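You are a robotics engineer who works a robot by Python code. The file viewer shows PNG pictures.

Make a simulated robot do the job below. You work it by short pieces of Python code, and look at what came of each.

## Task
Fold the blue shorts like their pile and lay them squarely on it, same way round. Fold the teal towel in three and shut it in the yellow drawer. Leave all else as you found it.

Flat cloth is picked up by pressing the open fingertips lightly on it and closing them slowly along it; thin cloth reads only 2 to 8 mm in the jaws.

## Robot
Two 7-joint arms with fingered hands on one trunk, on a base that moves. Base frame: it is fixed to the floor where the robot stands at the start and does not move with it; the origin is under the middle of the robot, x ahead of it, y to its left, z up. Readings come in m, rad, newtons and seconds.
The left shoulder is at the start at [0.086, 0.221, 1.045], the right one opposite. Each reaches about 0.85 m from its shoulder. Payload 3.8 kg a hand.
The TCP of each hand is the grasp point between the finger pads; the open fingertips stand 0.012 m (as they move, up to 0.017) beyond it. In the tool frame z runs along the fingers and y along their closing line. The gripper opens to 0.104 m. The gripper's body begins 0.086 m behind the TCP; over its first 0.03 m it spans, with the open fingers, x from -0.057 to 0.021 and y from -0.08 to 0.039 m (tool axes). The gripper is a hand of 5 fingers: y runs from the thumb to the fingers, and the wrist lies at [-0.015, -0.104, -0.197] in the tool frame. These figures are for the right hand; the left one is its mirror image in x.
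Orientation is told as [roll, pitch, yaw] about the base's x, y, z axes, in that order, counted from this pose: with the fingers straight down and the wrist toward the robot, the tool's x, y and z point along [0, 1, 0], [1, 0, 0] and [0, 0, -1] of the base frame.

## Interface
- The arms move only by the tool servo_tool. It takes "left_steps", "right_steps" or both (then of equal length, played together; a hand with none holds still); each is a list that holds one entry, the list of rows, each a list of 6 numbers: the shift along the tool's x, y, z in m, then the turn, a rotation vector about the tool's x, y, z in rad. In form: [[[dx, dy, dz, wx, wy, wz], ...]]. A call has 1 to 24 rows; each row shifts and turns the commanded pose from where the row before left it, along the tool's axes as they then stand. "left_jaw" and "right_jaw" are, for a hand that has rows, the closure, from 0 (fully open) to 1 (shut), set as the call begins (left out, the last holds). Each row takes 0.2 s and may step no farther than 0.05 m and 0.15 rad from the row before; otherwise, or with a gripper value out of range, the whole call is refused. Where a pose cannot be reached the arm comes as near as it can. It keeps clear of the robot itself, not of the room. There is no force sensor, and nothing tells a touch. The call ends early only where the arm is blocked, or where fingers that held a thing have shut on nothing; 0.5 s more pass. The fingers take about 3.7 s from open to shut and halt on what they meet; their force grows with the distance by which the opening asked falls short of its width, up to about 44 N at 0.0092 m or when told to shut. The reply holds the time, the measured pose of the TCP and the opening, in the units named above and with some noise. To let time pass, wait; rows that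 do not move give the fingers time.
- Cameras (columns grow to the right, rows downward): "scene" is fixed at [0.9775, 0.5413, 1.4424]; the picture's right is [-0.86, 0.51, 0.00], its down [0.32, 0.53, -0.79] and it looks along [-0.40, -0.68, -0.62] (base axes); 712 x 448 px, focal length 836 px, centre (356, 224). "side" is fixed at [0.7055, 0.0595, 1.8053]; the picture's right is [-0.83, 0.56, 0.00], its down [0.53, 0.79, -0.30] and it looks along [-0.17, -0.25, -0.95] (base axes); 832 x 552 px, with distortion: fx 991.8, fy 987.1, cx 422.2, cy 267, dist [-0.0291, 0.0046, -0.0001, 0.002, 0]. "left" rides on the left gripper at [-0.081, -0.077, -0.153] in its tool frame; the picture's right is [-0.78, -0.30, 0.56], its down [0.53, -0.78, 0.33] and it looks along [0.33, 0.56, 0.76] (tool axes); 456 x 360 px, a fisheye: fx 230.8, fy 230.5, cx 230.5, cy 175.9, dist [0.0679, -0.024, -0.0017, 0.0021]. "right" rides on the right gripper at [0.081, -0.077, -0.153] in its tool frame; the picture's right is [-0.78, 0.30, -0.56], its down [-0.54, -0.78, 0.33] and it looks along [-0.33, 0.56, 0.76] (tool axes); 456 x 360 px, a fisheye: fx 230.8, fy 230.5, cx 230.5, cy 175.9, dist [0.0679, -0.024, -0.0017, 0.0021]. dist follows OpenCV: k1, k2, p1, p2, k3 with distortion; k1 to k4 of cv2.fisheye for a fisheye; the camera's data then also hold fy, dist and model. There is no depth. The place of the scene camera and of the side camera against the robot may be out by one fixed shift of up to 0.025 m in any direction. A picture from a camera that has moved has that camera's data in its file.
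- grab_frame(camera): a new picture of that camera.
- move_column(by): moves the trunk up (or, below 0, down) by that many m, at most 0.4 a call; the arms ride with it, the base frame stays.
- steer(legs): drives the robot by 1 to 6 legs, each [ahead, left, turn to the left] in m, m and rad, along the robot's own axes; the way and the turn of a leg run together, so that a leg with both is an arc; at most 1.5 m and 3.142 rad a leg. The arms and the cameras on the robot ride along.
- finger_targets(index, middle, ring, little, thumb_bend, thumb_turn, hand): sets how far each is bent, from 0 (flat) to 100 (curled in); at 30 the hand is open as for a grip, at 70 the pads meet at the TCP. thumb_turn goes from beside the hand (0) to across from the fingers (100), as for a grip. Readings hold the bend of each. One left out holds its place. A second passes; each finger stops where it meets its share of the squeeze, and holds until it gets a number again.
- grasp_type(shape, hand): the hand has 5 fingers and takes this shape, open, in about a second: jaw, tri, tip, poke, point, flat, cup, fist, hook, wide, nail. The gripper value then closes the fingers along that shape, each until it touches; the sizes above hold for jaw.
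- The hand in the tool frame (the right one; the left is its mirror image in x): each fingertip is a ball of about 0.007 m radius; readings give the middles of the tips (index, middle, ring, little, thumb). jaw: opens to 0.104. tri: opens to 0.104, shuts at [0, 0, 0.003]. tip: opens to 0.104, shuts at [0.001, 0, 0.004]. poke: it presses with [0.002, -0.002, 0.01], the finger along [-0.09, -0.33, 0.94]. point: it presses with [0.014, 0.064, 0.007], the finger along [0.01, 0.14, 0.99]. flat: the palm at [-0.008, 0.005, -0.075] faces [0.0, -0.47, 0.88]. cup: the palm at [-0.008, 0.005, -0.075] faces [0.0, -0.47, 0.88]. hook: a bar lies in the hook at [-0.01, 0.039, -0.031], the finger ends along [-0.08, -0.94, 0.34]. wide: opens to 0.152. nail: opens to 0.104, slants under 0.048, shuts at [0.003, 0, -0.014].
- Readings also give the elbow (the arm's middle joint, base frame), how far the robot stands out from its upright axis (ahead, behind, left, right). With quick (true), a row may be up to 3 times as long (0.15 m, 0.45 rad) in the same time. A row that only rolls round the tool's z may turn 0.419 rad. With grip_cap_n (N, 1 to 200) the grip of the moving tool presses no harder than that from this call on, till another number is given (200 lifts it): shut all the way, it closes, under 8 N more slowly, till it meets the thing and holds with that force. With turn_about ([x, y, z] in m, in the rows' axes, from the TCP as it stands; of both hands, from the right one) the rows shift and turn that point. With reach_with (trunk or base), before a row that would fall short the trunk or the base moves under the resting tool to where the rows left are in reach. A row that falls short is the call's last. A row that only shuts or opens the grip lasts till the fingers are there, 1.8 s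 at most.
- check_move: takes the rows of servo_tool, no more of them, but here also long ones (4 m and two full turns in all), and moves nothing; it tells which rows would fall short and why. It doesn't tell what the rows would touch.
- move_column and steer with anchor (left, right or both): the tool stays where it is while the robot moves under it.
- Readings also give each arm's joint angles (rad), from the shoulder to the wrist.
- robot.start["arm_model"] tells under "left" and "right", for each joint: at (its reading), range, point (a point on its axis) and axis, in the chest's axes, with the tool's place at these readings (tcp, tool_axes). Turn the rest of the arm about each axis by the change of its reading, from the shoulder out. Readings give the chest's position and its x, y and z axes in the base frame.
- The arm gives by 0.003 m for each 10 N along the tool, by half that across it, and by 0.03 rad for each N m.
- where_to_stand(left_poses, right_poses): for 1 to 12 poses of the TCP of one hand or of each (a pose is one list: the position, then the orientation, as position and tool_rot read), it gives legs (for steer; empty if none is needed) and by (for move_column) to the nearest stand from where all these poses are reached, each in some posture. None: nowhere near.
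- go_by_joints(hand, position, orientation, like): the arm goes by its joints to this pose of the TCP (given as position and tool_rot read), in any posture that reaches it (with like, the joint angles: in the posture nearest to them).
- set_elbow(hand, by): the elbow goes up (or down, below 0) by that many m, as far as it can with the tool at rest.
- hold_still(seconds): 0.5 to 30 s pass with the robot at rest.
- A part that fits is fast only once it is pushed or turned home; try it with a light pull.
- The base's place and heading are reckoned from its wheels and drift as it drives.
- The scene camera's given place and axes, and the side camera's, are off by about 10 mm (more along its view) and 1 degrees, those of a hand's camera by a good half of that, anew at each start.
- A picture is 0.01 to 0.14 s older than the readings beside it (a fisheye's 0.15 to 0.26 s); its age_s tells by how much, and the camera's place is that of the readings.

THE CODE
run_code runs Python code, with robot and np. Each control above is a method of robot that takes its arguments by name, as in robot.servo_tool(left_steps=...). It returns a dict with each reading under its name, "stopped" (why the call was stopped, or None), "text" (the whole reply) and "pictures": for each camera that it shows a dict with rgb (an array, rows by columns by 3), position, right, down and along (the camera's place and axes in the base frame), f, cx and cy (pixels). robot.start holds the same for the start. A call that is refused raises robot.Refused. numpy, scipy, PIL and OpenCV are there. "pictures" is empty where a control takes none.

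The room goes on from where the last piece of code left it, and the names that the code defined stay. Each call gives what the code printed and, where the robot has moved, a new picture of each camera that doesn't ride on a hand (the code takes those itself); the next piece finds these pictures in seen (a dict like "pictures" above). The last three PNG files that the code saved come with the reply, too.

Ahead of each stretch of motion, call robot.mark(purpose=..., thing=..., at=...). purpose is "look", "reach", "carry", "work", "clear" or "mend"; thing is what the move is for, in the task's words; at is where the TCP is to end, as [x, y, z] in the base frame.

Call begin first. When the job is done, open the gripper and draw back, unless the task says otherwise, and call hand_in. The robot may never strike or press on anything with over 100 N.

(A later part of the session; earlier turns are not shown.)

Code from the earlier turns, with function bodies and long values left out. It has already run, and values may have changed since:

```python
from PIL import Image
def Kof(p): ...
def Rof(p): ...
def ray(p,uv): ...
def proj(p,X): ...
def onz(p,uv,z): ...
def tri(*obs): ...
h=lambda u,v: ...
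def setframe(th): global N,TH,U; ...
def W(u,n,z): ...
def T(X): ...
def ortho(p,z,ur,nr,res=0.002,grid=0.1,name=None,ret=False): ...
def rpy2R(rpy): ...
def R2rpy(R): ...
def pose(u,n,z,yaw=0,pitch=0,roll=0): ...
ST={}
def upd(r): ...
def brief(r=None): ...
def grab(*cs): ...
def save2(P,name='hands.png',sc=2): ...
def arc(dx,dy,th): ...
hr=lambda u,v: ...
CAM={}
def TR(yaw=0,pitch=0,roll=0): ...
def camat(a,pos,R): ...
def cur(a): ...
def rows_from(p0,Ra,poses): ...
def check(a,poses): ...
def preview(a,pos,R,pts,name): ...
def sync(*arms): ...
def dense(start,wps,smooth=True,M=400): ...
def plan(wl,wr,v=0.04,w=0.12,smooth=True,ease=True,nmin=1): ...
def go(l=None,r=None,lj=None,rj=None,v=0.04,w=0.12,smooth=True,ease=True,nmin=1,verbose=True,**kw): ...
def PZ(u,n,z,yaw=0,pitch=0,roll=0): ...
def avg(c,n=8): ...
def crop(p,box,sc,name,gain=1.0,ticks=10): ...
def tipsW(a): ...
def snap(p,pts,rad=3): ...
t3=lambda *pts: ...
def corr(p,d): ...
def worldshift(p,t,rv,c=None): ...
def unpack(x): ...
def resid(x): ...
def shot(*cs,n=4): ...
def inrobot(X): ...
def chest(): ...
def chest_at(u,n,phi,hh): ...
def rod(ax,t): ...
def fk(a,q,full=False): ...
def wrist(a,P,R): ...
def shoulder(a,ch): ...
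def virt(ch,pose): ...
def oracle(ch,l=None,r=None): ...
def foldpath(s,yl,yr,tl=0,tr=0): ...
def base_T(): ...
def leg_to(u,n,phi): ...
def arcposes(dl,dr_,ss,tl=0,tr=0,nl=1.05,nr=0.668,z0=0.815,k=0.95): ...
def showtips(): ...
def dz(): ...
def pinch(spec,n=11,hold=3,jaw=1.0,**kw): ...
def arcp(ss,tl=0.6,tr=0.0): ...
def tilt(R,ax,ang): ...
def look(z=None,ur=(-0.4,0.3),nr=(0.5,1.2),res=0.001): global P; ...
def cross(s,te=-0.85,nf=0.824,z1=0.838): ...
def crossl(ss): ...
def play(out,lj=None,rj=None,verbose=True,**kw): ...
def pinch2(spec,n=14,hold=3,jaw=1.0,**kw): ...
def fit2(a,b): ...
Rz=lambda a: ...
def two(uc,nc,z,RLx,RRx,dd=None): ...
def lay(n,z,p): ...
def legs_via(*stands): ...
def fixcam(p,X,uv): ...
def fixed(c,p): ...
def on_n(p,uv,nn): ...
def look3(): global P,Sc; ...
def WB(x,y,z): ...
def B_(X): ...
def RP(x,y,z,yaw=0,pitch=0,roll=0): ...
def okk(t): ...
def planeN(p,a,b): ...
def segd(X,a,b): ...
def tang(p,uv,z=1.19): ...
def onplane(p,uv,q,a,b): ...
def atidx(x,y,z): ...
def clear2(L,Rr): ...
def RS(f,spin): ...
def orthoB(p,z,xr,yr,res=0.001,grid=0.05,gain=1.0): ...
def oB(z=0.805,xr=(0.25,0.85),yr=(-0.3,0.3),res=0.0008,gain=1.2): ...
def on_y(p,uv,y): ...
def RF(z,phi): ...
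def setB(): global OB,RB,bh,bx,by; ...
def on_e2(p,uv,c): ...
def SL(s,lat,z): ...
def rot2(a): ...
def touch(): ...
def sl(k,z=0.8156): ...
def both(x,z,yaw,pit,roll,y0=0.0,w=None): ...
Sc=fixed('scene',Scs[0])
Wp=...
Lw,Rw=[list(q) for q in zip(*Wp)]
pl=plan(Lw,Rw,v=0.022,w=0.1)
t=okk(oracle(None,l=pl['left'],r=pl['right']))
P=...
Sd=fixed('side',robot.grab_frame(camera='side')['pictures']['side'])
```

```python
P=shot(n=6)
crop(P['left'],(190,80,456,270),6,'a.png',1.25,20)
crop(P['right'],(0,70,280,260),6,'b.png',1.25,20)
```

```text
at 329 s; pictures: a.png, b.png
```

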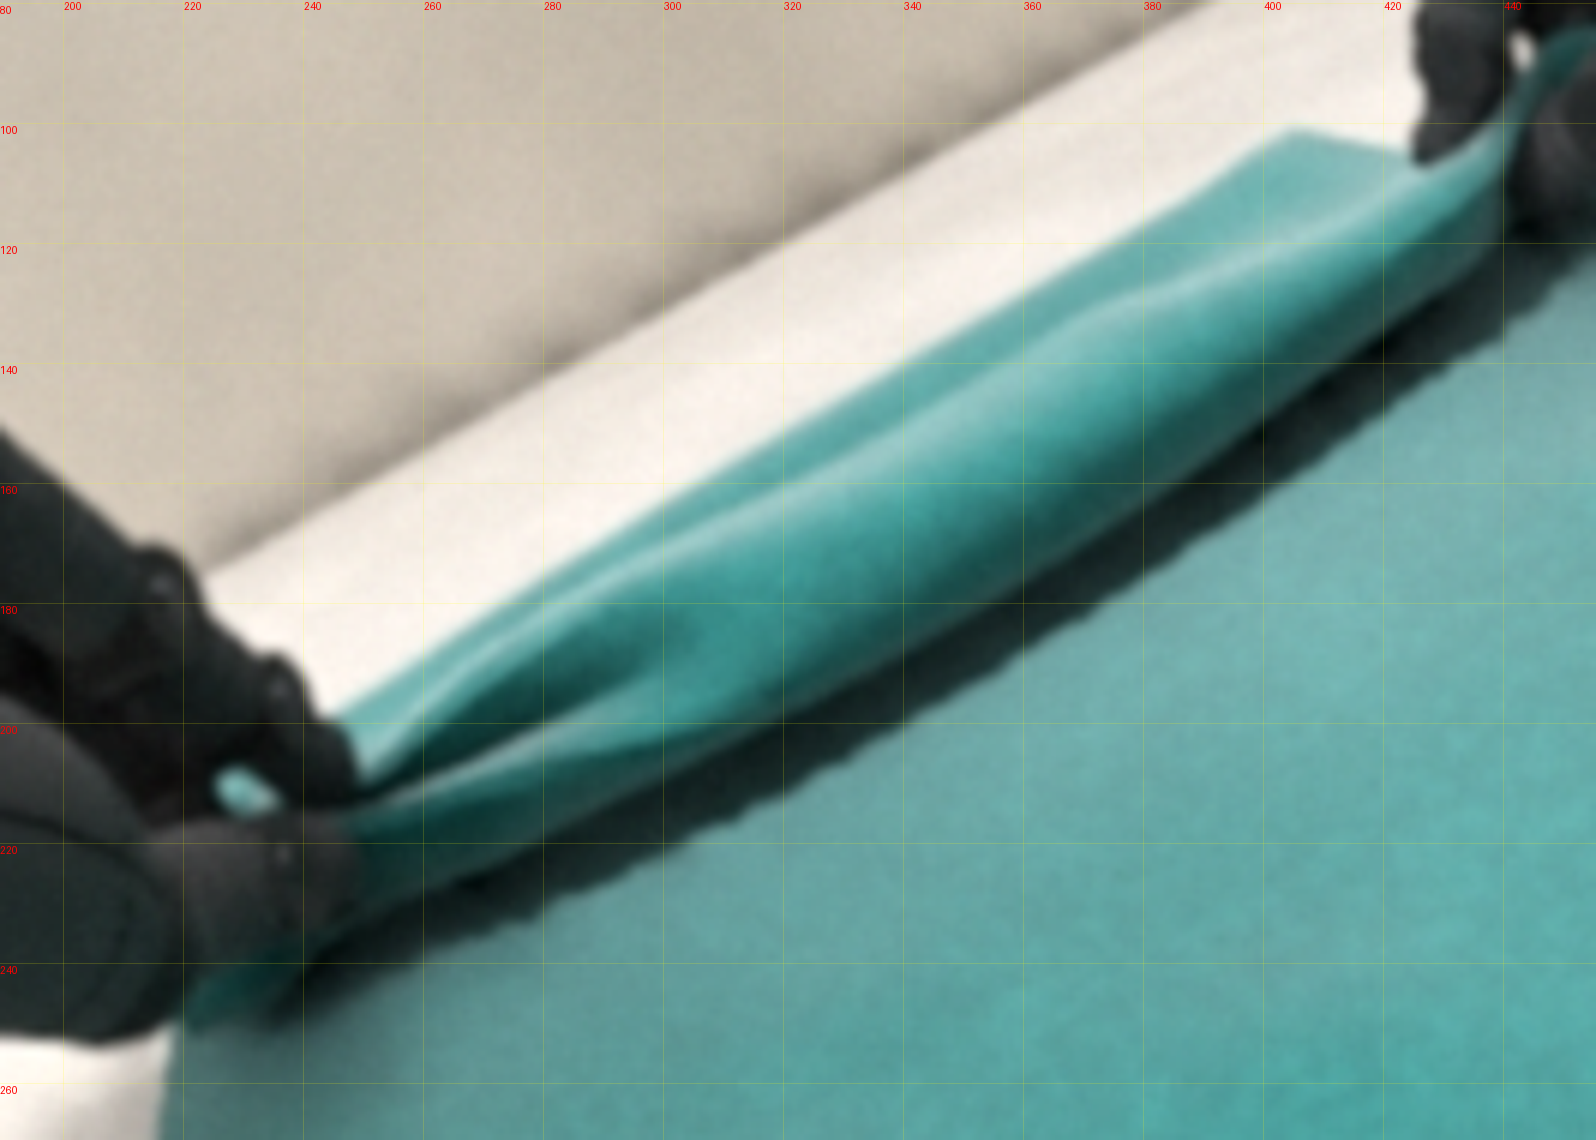

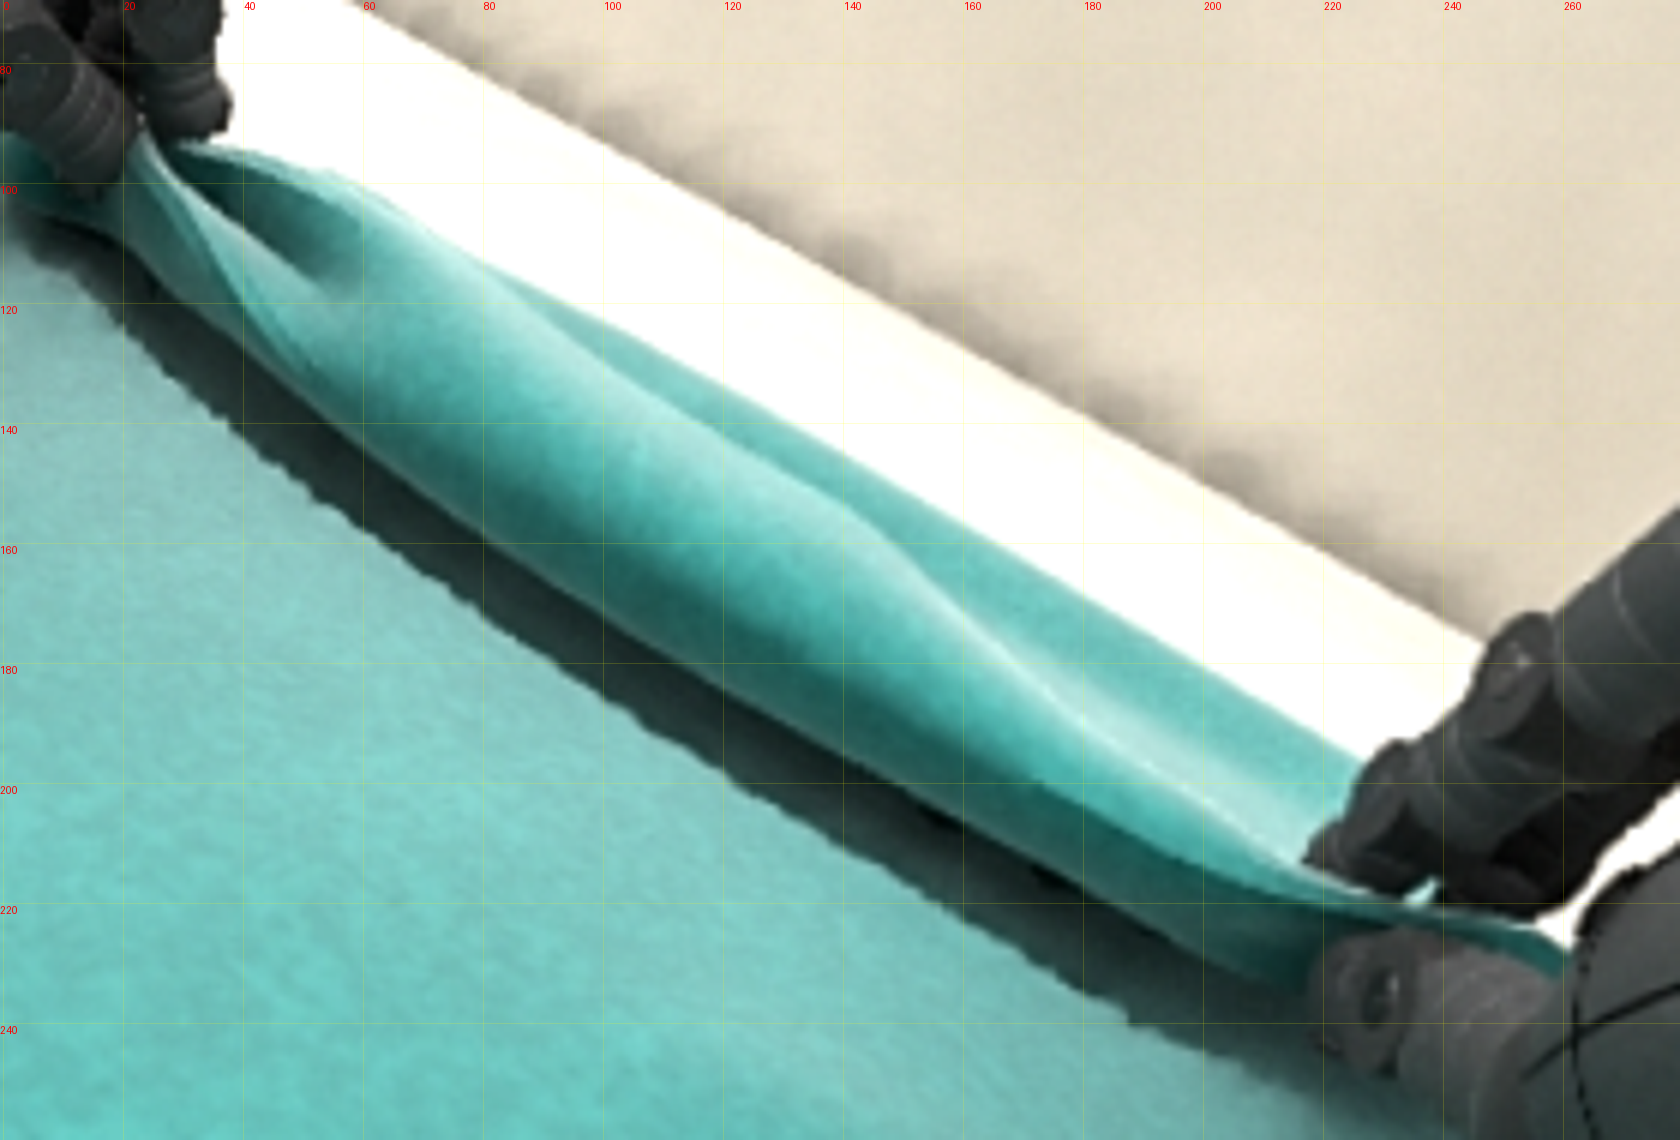

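```python
L,Rr=both(0.686,0.844,0.1,-0.62,0.16)
print(okk(oracle(None,l=[L],r=[Rr])),clear2(L,Rr))
robot.mark(purpose='clear',thing='teal towel',at=[float(v) for v in Rr[0]])
out=plan([L],[Rr],nmin=12,ease=False)
r=play(out,lj=0.35,rj=0.35)
for a in ('left','right'): print(a,B_(cur(a)[0]),B_(tipsW(a)).tolist(),ST[a+'_fingertips'])
look3()
```

```text
OK [0.145, 0.229, 0.231, 0.354, 0.223]
t 331.5 stopped None base [0.1784, -0.0166, 0.877] baseT [0.1483 0.1006] chest [0.1498 0.1156 1.1376]
  left [0.0399 0.7865 0.8436] rpy [-0.159  -0.623  -0.1068] w 0.0692 elbow [-0.2144  0.3248  0.939 ] q [0.798, 0.59, -0.841, 1.569, -0.028, -0.559, 1.052]
  right [0.2616 0.7846 0.8457] rpy [ 0.166  -0.621   0.0952] w 0.0722 elbow [0.5459 0.3563 1.0107] q [1.169, 0.731, -1.368, 1.571, -0.148, -0.588, 1.592]
  err left [ 0.     -0.0006 -0.0004] [ 0.0027 -0.0016 -0.0014]
  err right [-0.0015 -0.0014  0.0017] [0.0036 0.0035 0.0035]
left [0.6854 0.1116 0.8436] [[0.7199, 0.1022, 0.8654], [0.7234, 0.1179, 0.8626], [0.7239, 0.1354, 0.8628], [0.7191, 0.1519, 0.8716], [0.6527, 0.1143, 0.8153]] [[-0.0053, 0.0414, 0.0038], [0.011, 0.0413, 0.0046], [0.0281, 0.0404, 0.0009], [0.0421, 0.0402, -0.0124], [0.0, -0.0432, 0.0039]]
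right [ 0.6846 -0.1101  0.8457] [[0.7185, -0.1001, 0.8668], [0.7228, -0.1169, 0.8645], [0.7242, -0.1336, 0.8648], [0.7209, -0.1513, 0.8756], [0.6449, -0.1161, 0.8185]] [[0.006, 0.0406, 0.0041], [-0.0115, 0.0413, 0.0046], [-0.028, 0.0413, 0.0014], [-0.0431, 0.0435, -0.013], [-0.0018, -0.0484, -0.0015]]
at 332 s; pictures: scene, side, hands.png
```

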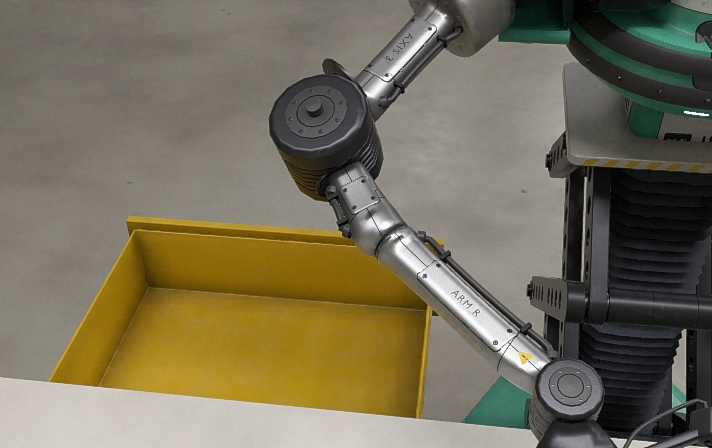

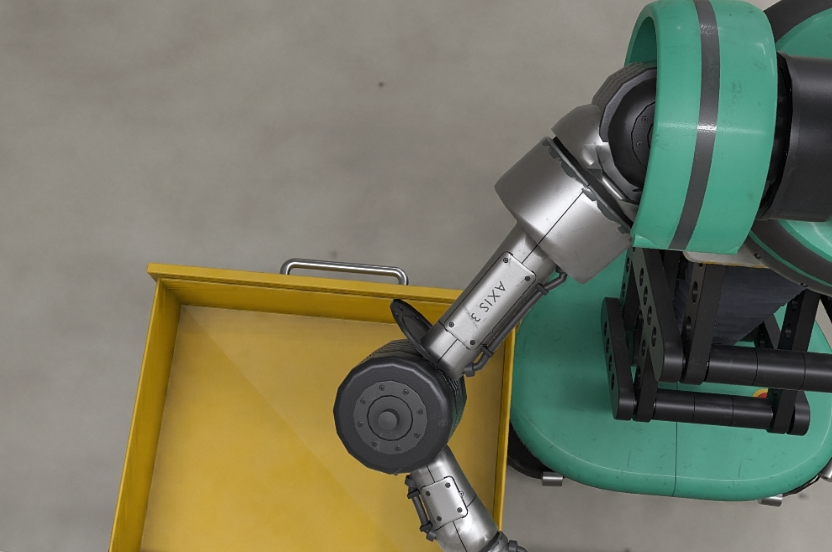

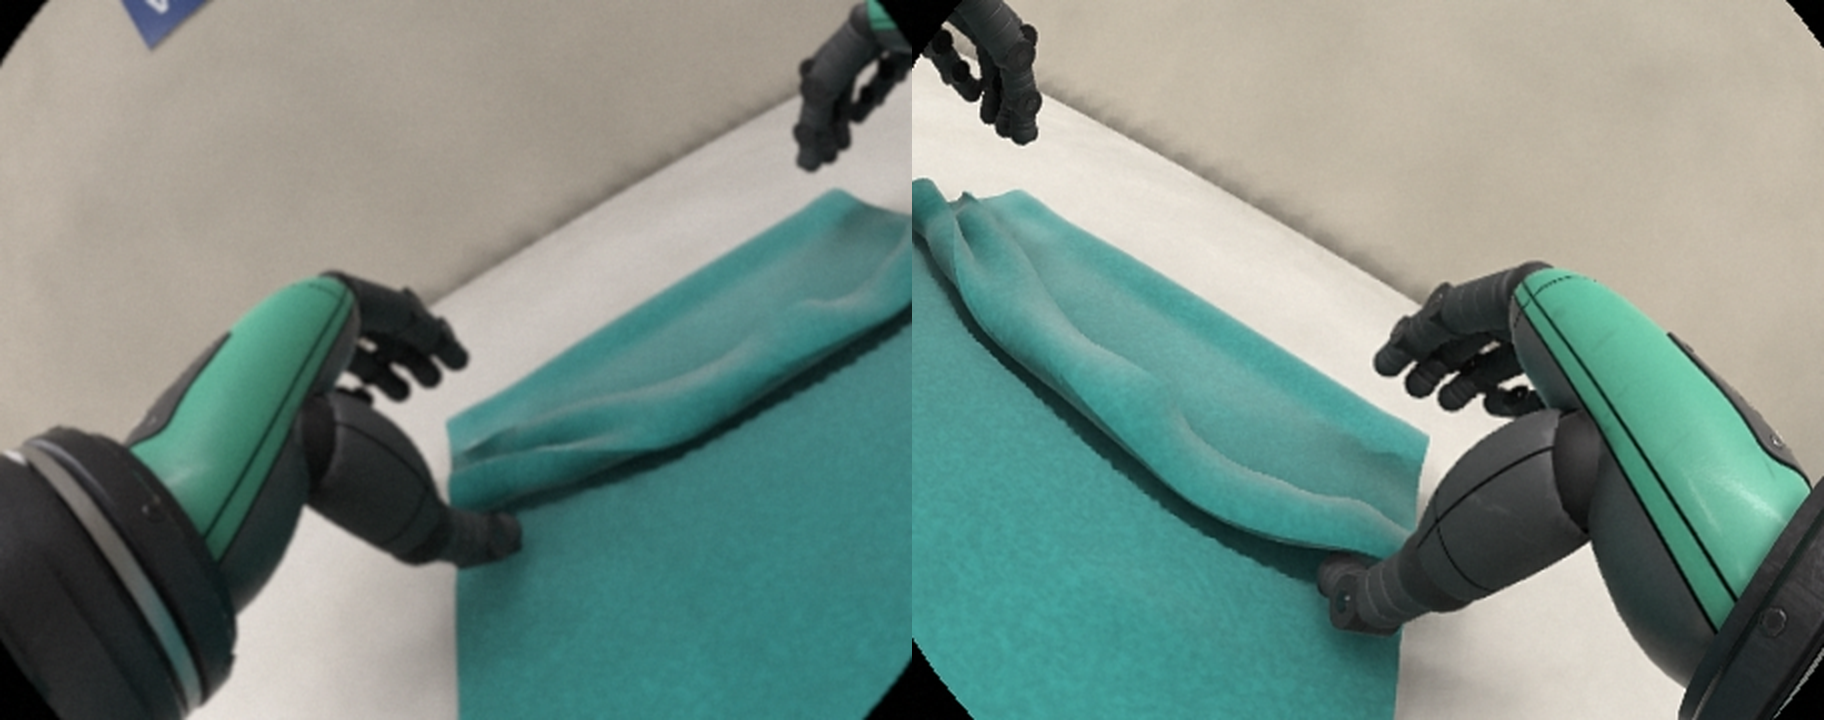

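```python
P=shot(n=6)
crop(P['left'],(200,80,456,300),6,'a.png',1.3,20)
crop(P['right'],(0,80,280,320),6,'b.png',1.2,20)
oB(0.81,(0.5,0.88),(-0.22,0.22),0.0005,1.2)
```

```text
at 332 s; pictures: a.png, b.png, o.png
```

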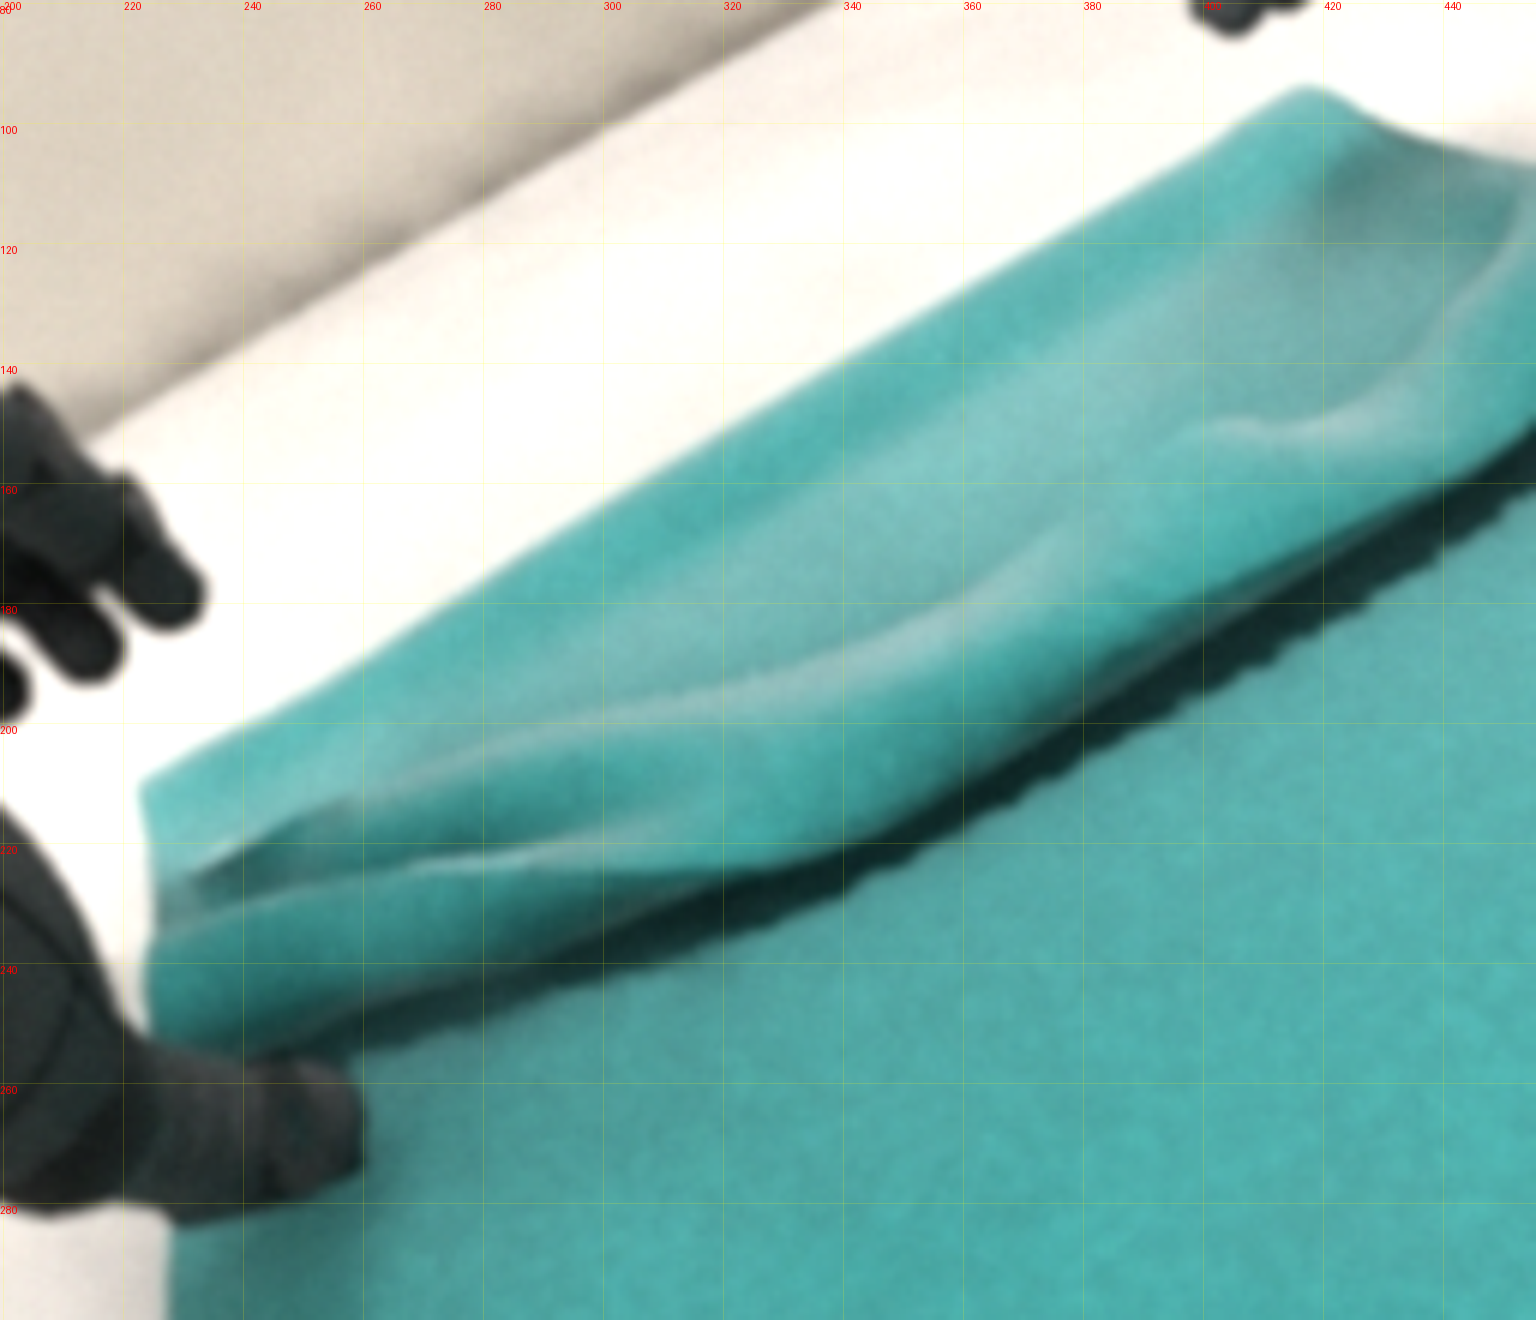

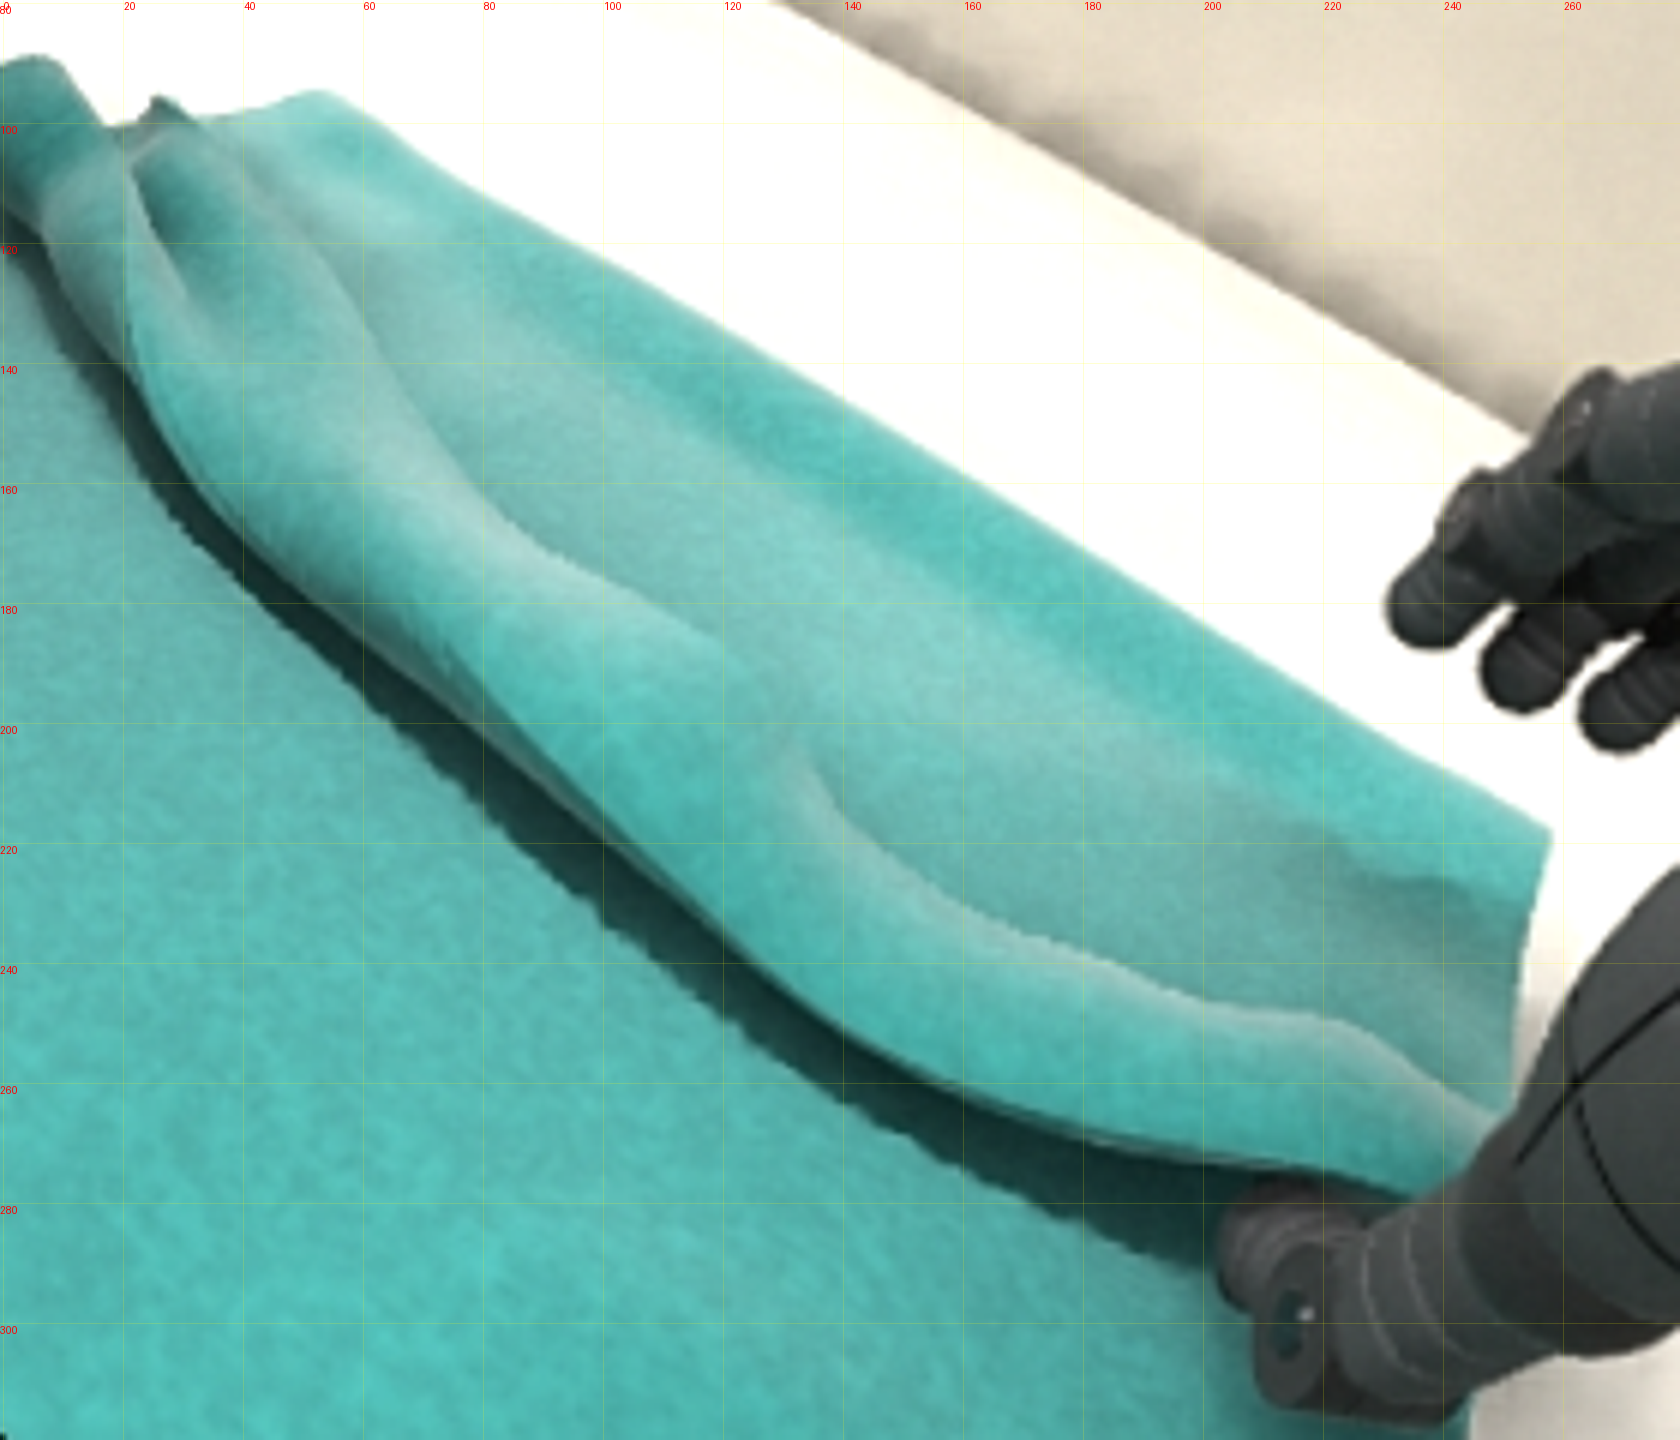

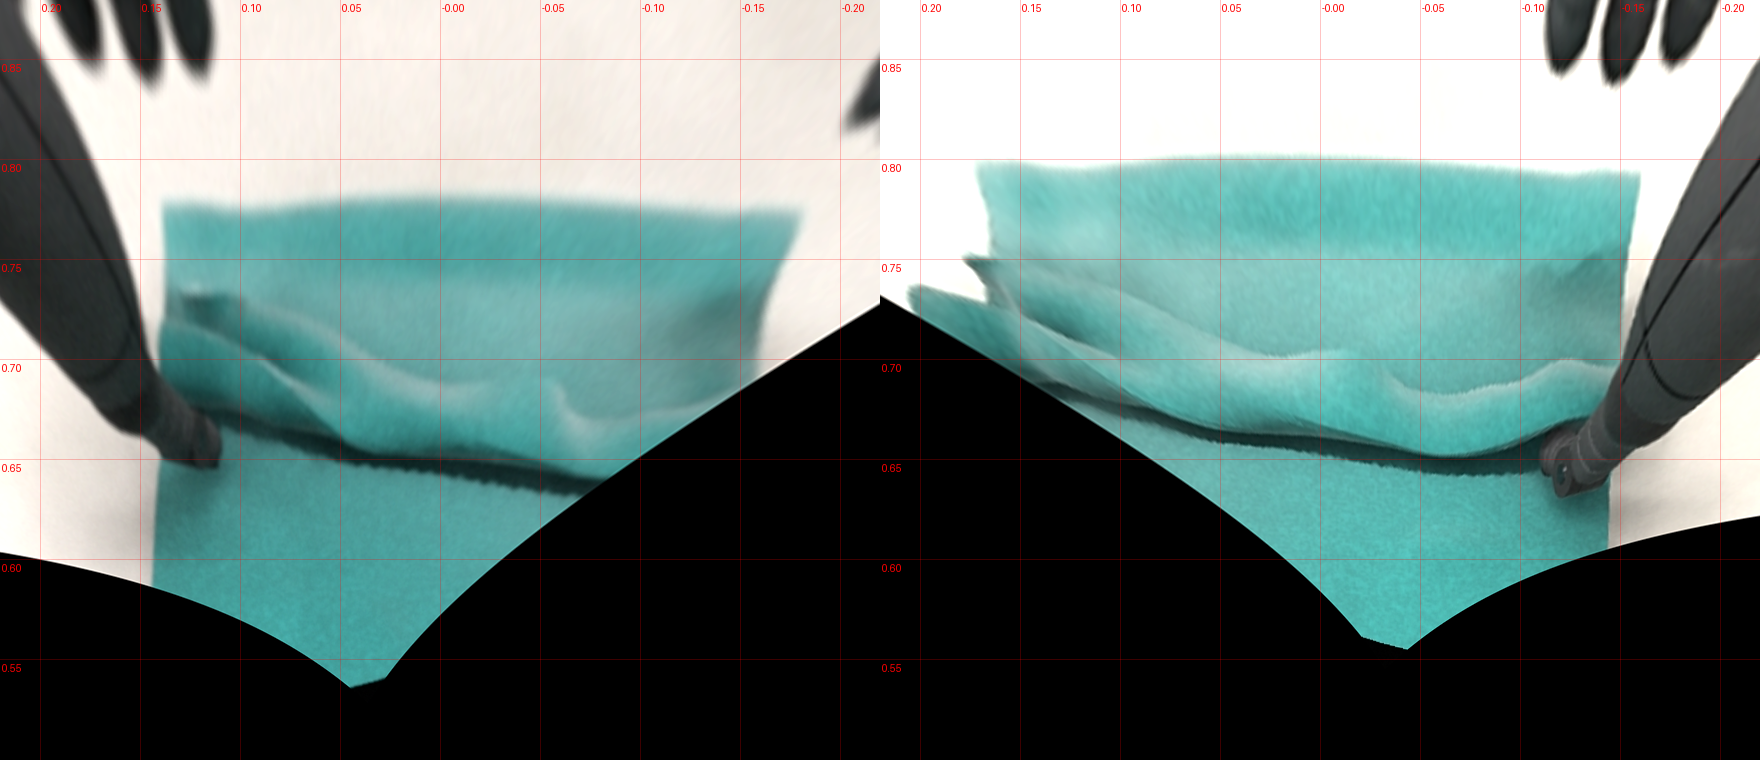

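```python
Pl,Pr=P['left'],P['right']
for nm,ul,ur in [('corner?',(255,213),(26,96)),('corner b',(240,221),(26,96)),('crease L',(223,211),(52,95)),('crease R',(417,94),(258,218)),('gap',(388,157),(128,198)),('nose L',(226,236),(5,89))]:
    X,e=tri((Pl,[ul]),(Pr,[ur])); print(nm,B_(X),e)
print(B_(Pl['position']),B_(Pr['position']))
for x in (0.68,0.69,0.70,0.71):
  for pit in (0.0,0.05):
    L,Rr=both(x,0.823,0.1,pit,0.16,w=0.18)
    print(x,pit,okk(oracle(None,l=[L],r=[Rr])),clear2(L,Rr))
```

```text
corner? [0.6754 0.0923 0.8482] [0.0042, 0.0042]
corner b [0.6897 0.1089 0.84  ] [0.0041, 0.0041]
crease L [0.7506 0.1316 0.8263] [0.0039, 0.0039]
crease R [ 0.7338 -0.1398  0.8335] [0.0042, 0.0042]
gap [ 0.6765 -0.0314  0.8238] [0.0022, 0.0022]
nose L [0.6719 0.1216 0.844 ] [0.0037, 0.0037]
[0.5172 0.0723 0.937 ] [ 0.5375 -0.0706  0.9327]
0.68 0.0 OK [0.086, 0.174, 0.176, 0.293, 0.18]
0.68 0.05 OK [0.084, 0.172, 0.174, 0.291, 0.18]
0.69 0.0 OK [0.086, 0.174, 0.176, 0.293, 0.18]
0.69 0.05 OK [0.084, 0.172, 0.174, 0.291, 0.18]
0.7 0.0 OK [0.086, 0.174, 0.176, 0.293, 0.18]
0.7 0.05 OK [0.084, 0.172, 0.174, 0.291, 0.18]
0.71 0.0 OK [0.086, 0.174, 0.176, 0.293, 0.18]
0.71 0.05 OK [0.084, 0.172, 0.174, 0.291, 0.18]
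at 332 s; pictures: scene, side
```

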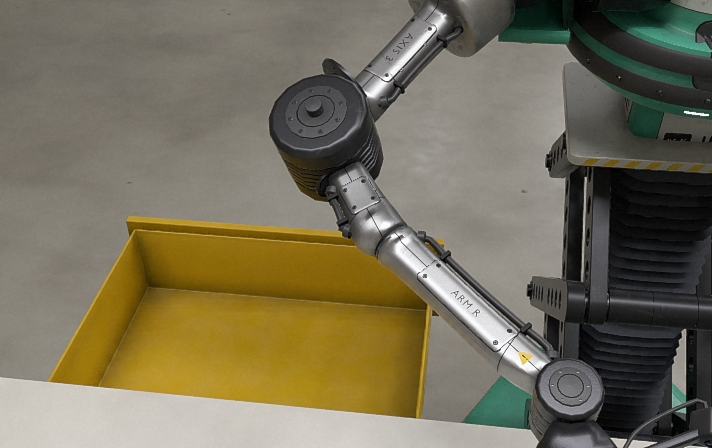

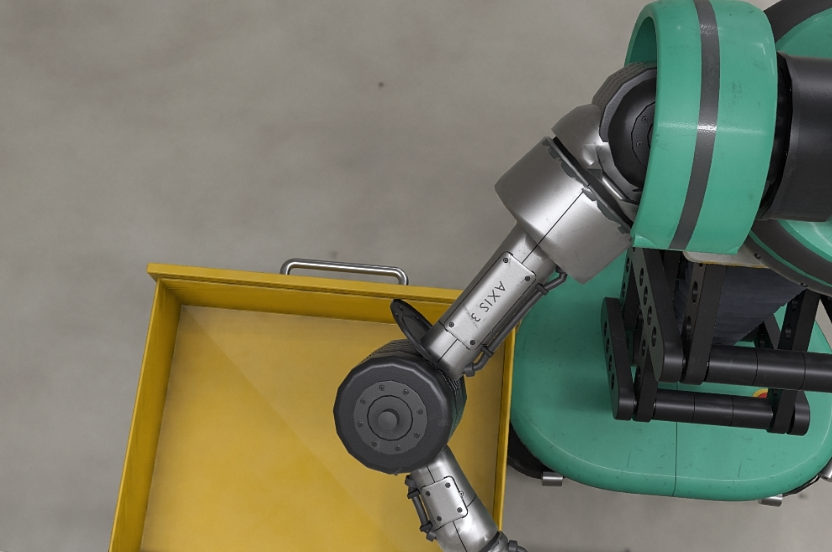

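```python
A1=both(0.679,0.857,0.1,-0.38,0.16,w=0.215); A2=both(0.688,0.865,0.1,0.0,0.16,w=0.19)
print(okk(oracle(None,l=[A1[0],A2[0]],r=[A1[1],A2[1]])))
robot.mark(purpose='reach',thing='teal towel',at=[float(v) for v in A2[1][0]])
r=go(l=[A1[0],A2[0]],r=[A1[1],A2[1]],v=0.02,w=0.09)
P=shot(n=6); save2(P)
oB(0.815,(0.5,0.88),(-0.22,0.22),0.0005,1.2)
print(B_(P['left']['position']),B_(P['right']['position']))
```

```text
OK
t 334.0 stopped None base [0.1784, -0.0166, 0.877] baseT [0.1483 0.1006] chest [0.1499 0.1159 1.138 ]
  left [0.0573 0.7891 0.8649] rpy [-0.159  -0.003  -0.1068] w 0.0692 elbow [-0.1687  0.4092  1.0189] q [1.25, 0.429, -0.99, 1.218, 0.822, -1.1, 0.602]
  right [0.2461 0.7868 0.8643] rpy [ 0.162  -0.002   0.0922] w 0.0669 elbow [0.4909 0.4186 1.095 ] q [1.592, 0.515, -1.576, 1.22, 1.161, -0.862, 0.801]
  err left [ 0.0008  0.0001 -0.0001] [ 0.0028 -0.0014 -0.002 ]
  err right [-0.0004 -0.0012 -0.0007] [ 0.0028  0.0005 -0.003 ]
[0.604  0.0468 1.0355] [ 0.6162 -0.0465  1.0167]
at 334 s; pictures: scene, side, hands.png, o.png
```

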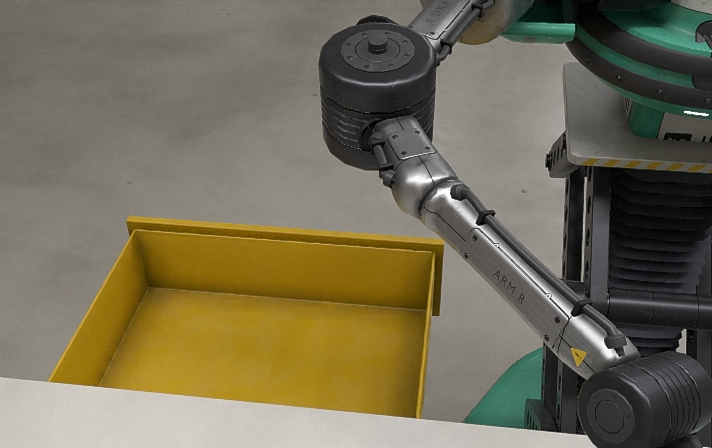

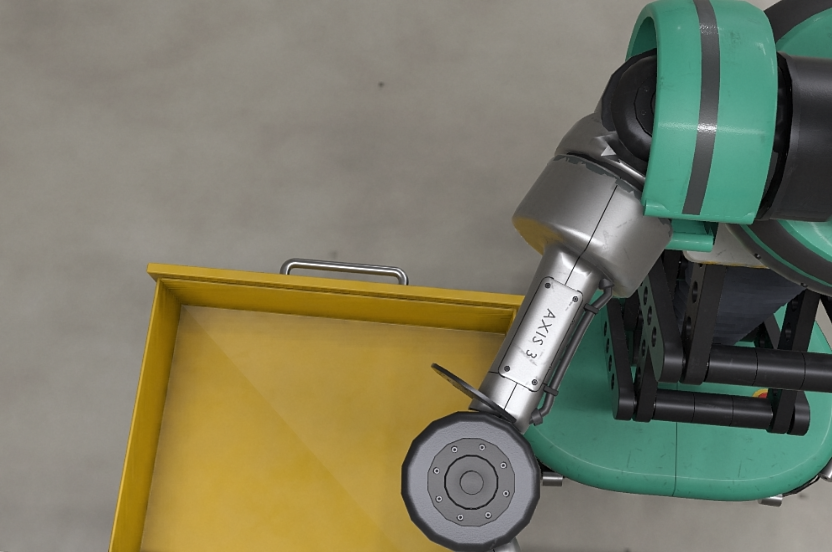

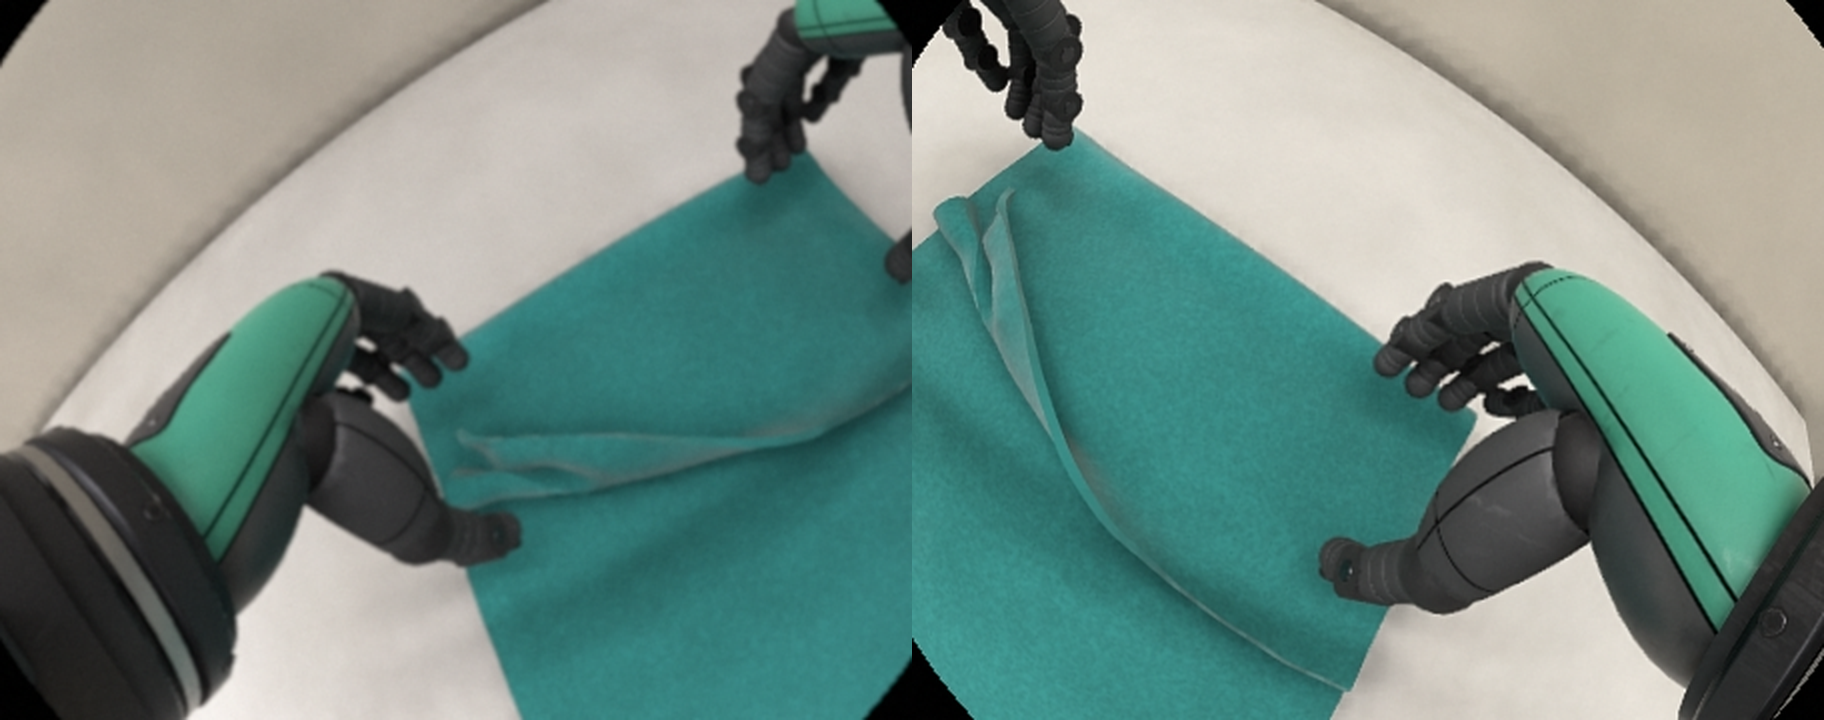

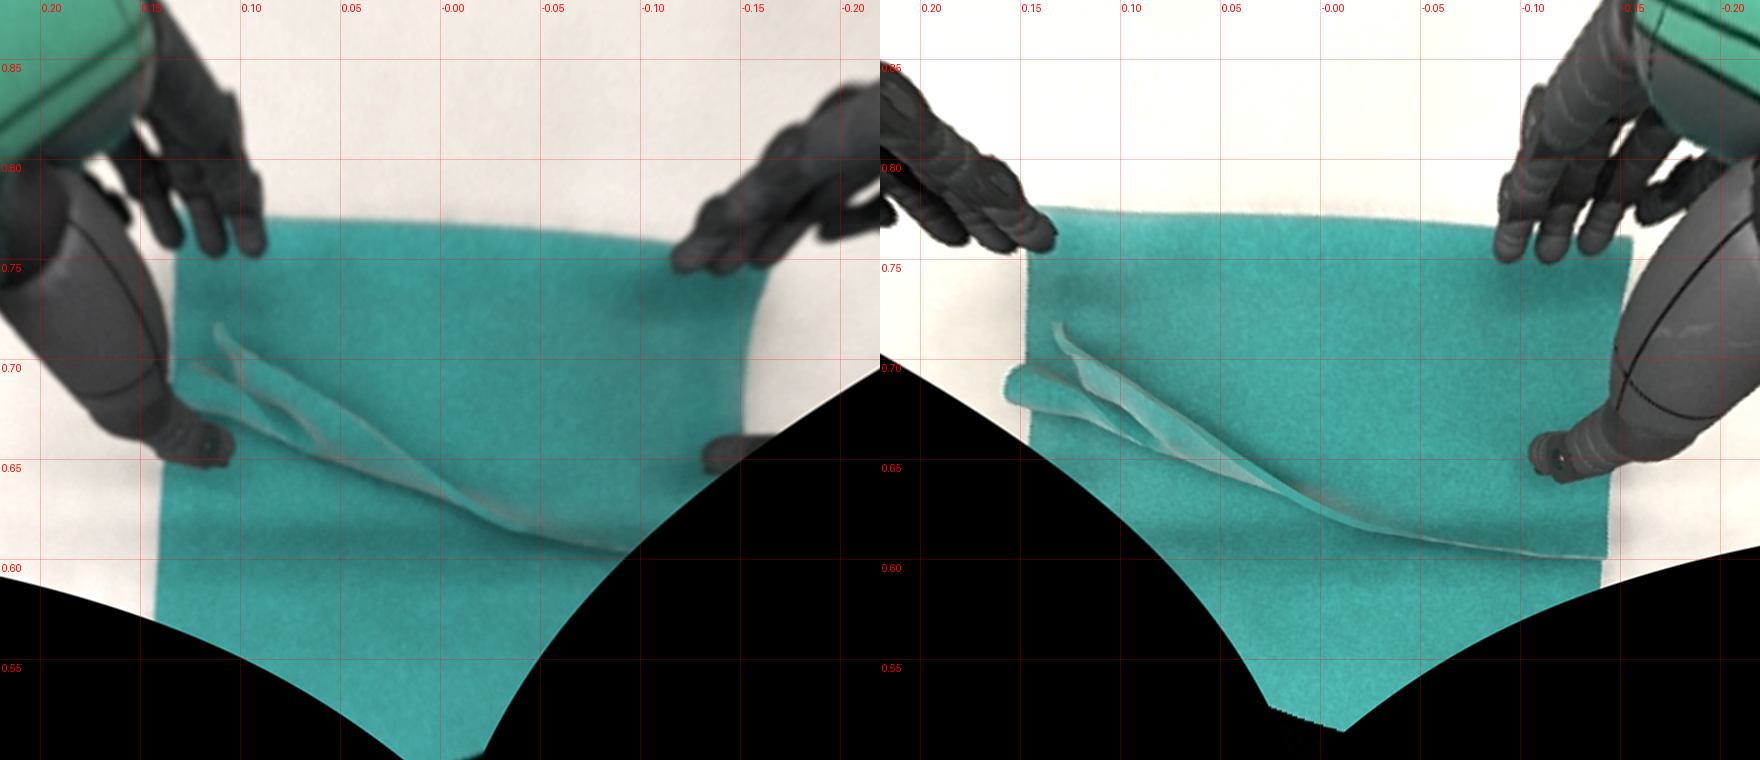

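```python
def Lp(x,y,z,pit=0.04,yaw=0.1,roll=0.16): return RP(x,y,z,-yaw,pit,-roll)
def Rp(x,y,z,pit=0.04,yaw=0.1,roll=0.16): return RP(x,-y,z,yaw,pit,roll)
def tips_at(a,pose,f=None):
    f=np.array(ST[a+'_fingertips']) if f is None else f
    return B_(pose[0]+f@pose[1].T)
WL=[Lp(0.694,0.088,0.840),Lp(0.684,0.086,0.8245),Lp(0.66,0.090,0.8225),Lp(0.61,0.102,0.8225),Lp(0.575,0.108,0.826),Lp(0.54,0.110,0.855,0.0)]
WR=[Rp(0.688,0.106,0.865,0),Rp(0.678,0.11,0.865,0),Rp(0.656,0.11,0.865,0),Rp(0.61,0.11,0.865,0),Rp(0.575,0.11,0.862,0),Rp(0.54,0.11,0.858,0.0)]
for l_,r_ in zip(WL,WR): print(tips_at('left',l_).tolist(),clear2(l_,r_))
print(okk(oracle(None,l=WL,r=WR)))
```

```text
[[0.7345, 0.0781, 0.8354], [0.7358, 0.094, 0.8321], [0.7367, 0.1115, 0.833], [0.7385, 0.1273, 0.8439], [0.6524, 0.0919, 0.8386]] [0.102, 0.18, 0.195, 0.307, 0.196]
[[0.7245, 0.0761, 0.8199], [0.7258, 0.092, 0.8166], [0.7267, 0.1095, 0.8175], [0.7285, 0.1253, 0.8284], [0.6424, 0.0899, 0.8231]] [0.109, 0.179, 0.201, 0.31, 0.2]
[[0.7005, 0.0801, 0.8179], [0.7018, 0.096, 0.8146], [0.7027, 0.1135, 0.8155], [0.7045, 0.1293, 0.8264], [0.6184, 0.0939, 0.8211]] [0.113, 0.182, 0.205, 0.315, 0.205]
[[0.6505, 0.0921, 0.8179], [0.6518, 0.108, 0.8146], [0.6527, 0.1255, 0.8155], [0.6545, 0.1413, 0.8264], [0.5684, 0.1059, 0.8211]] [0.124, 0.195, 0.216, 0.326, 0.216]
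[[0.6155, 0.0981, 0.8214], [0.6168, 0.114, 0.8181], [0.6177, 0.1315, 0.819], [0.6195, 0.1473, 0.8299], [0.5334, 0.1119, 0.8246]] [0.128, 0.202, 0.22, 0.332, 0.221]
[[0.5806, 0.1001, 0.8521], [0.5821, 0.116, 0.8487], [0.583, 0.1334, 0.8496], [0.5843, 0.1493, 0.8605], [0.4985, 0.1139, 0.8519]] [0.126, 0.212, 0.215, 0.333, 0.22]
OK
at 334 s; pictures: scene, side
```

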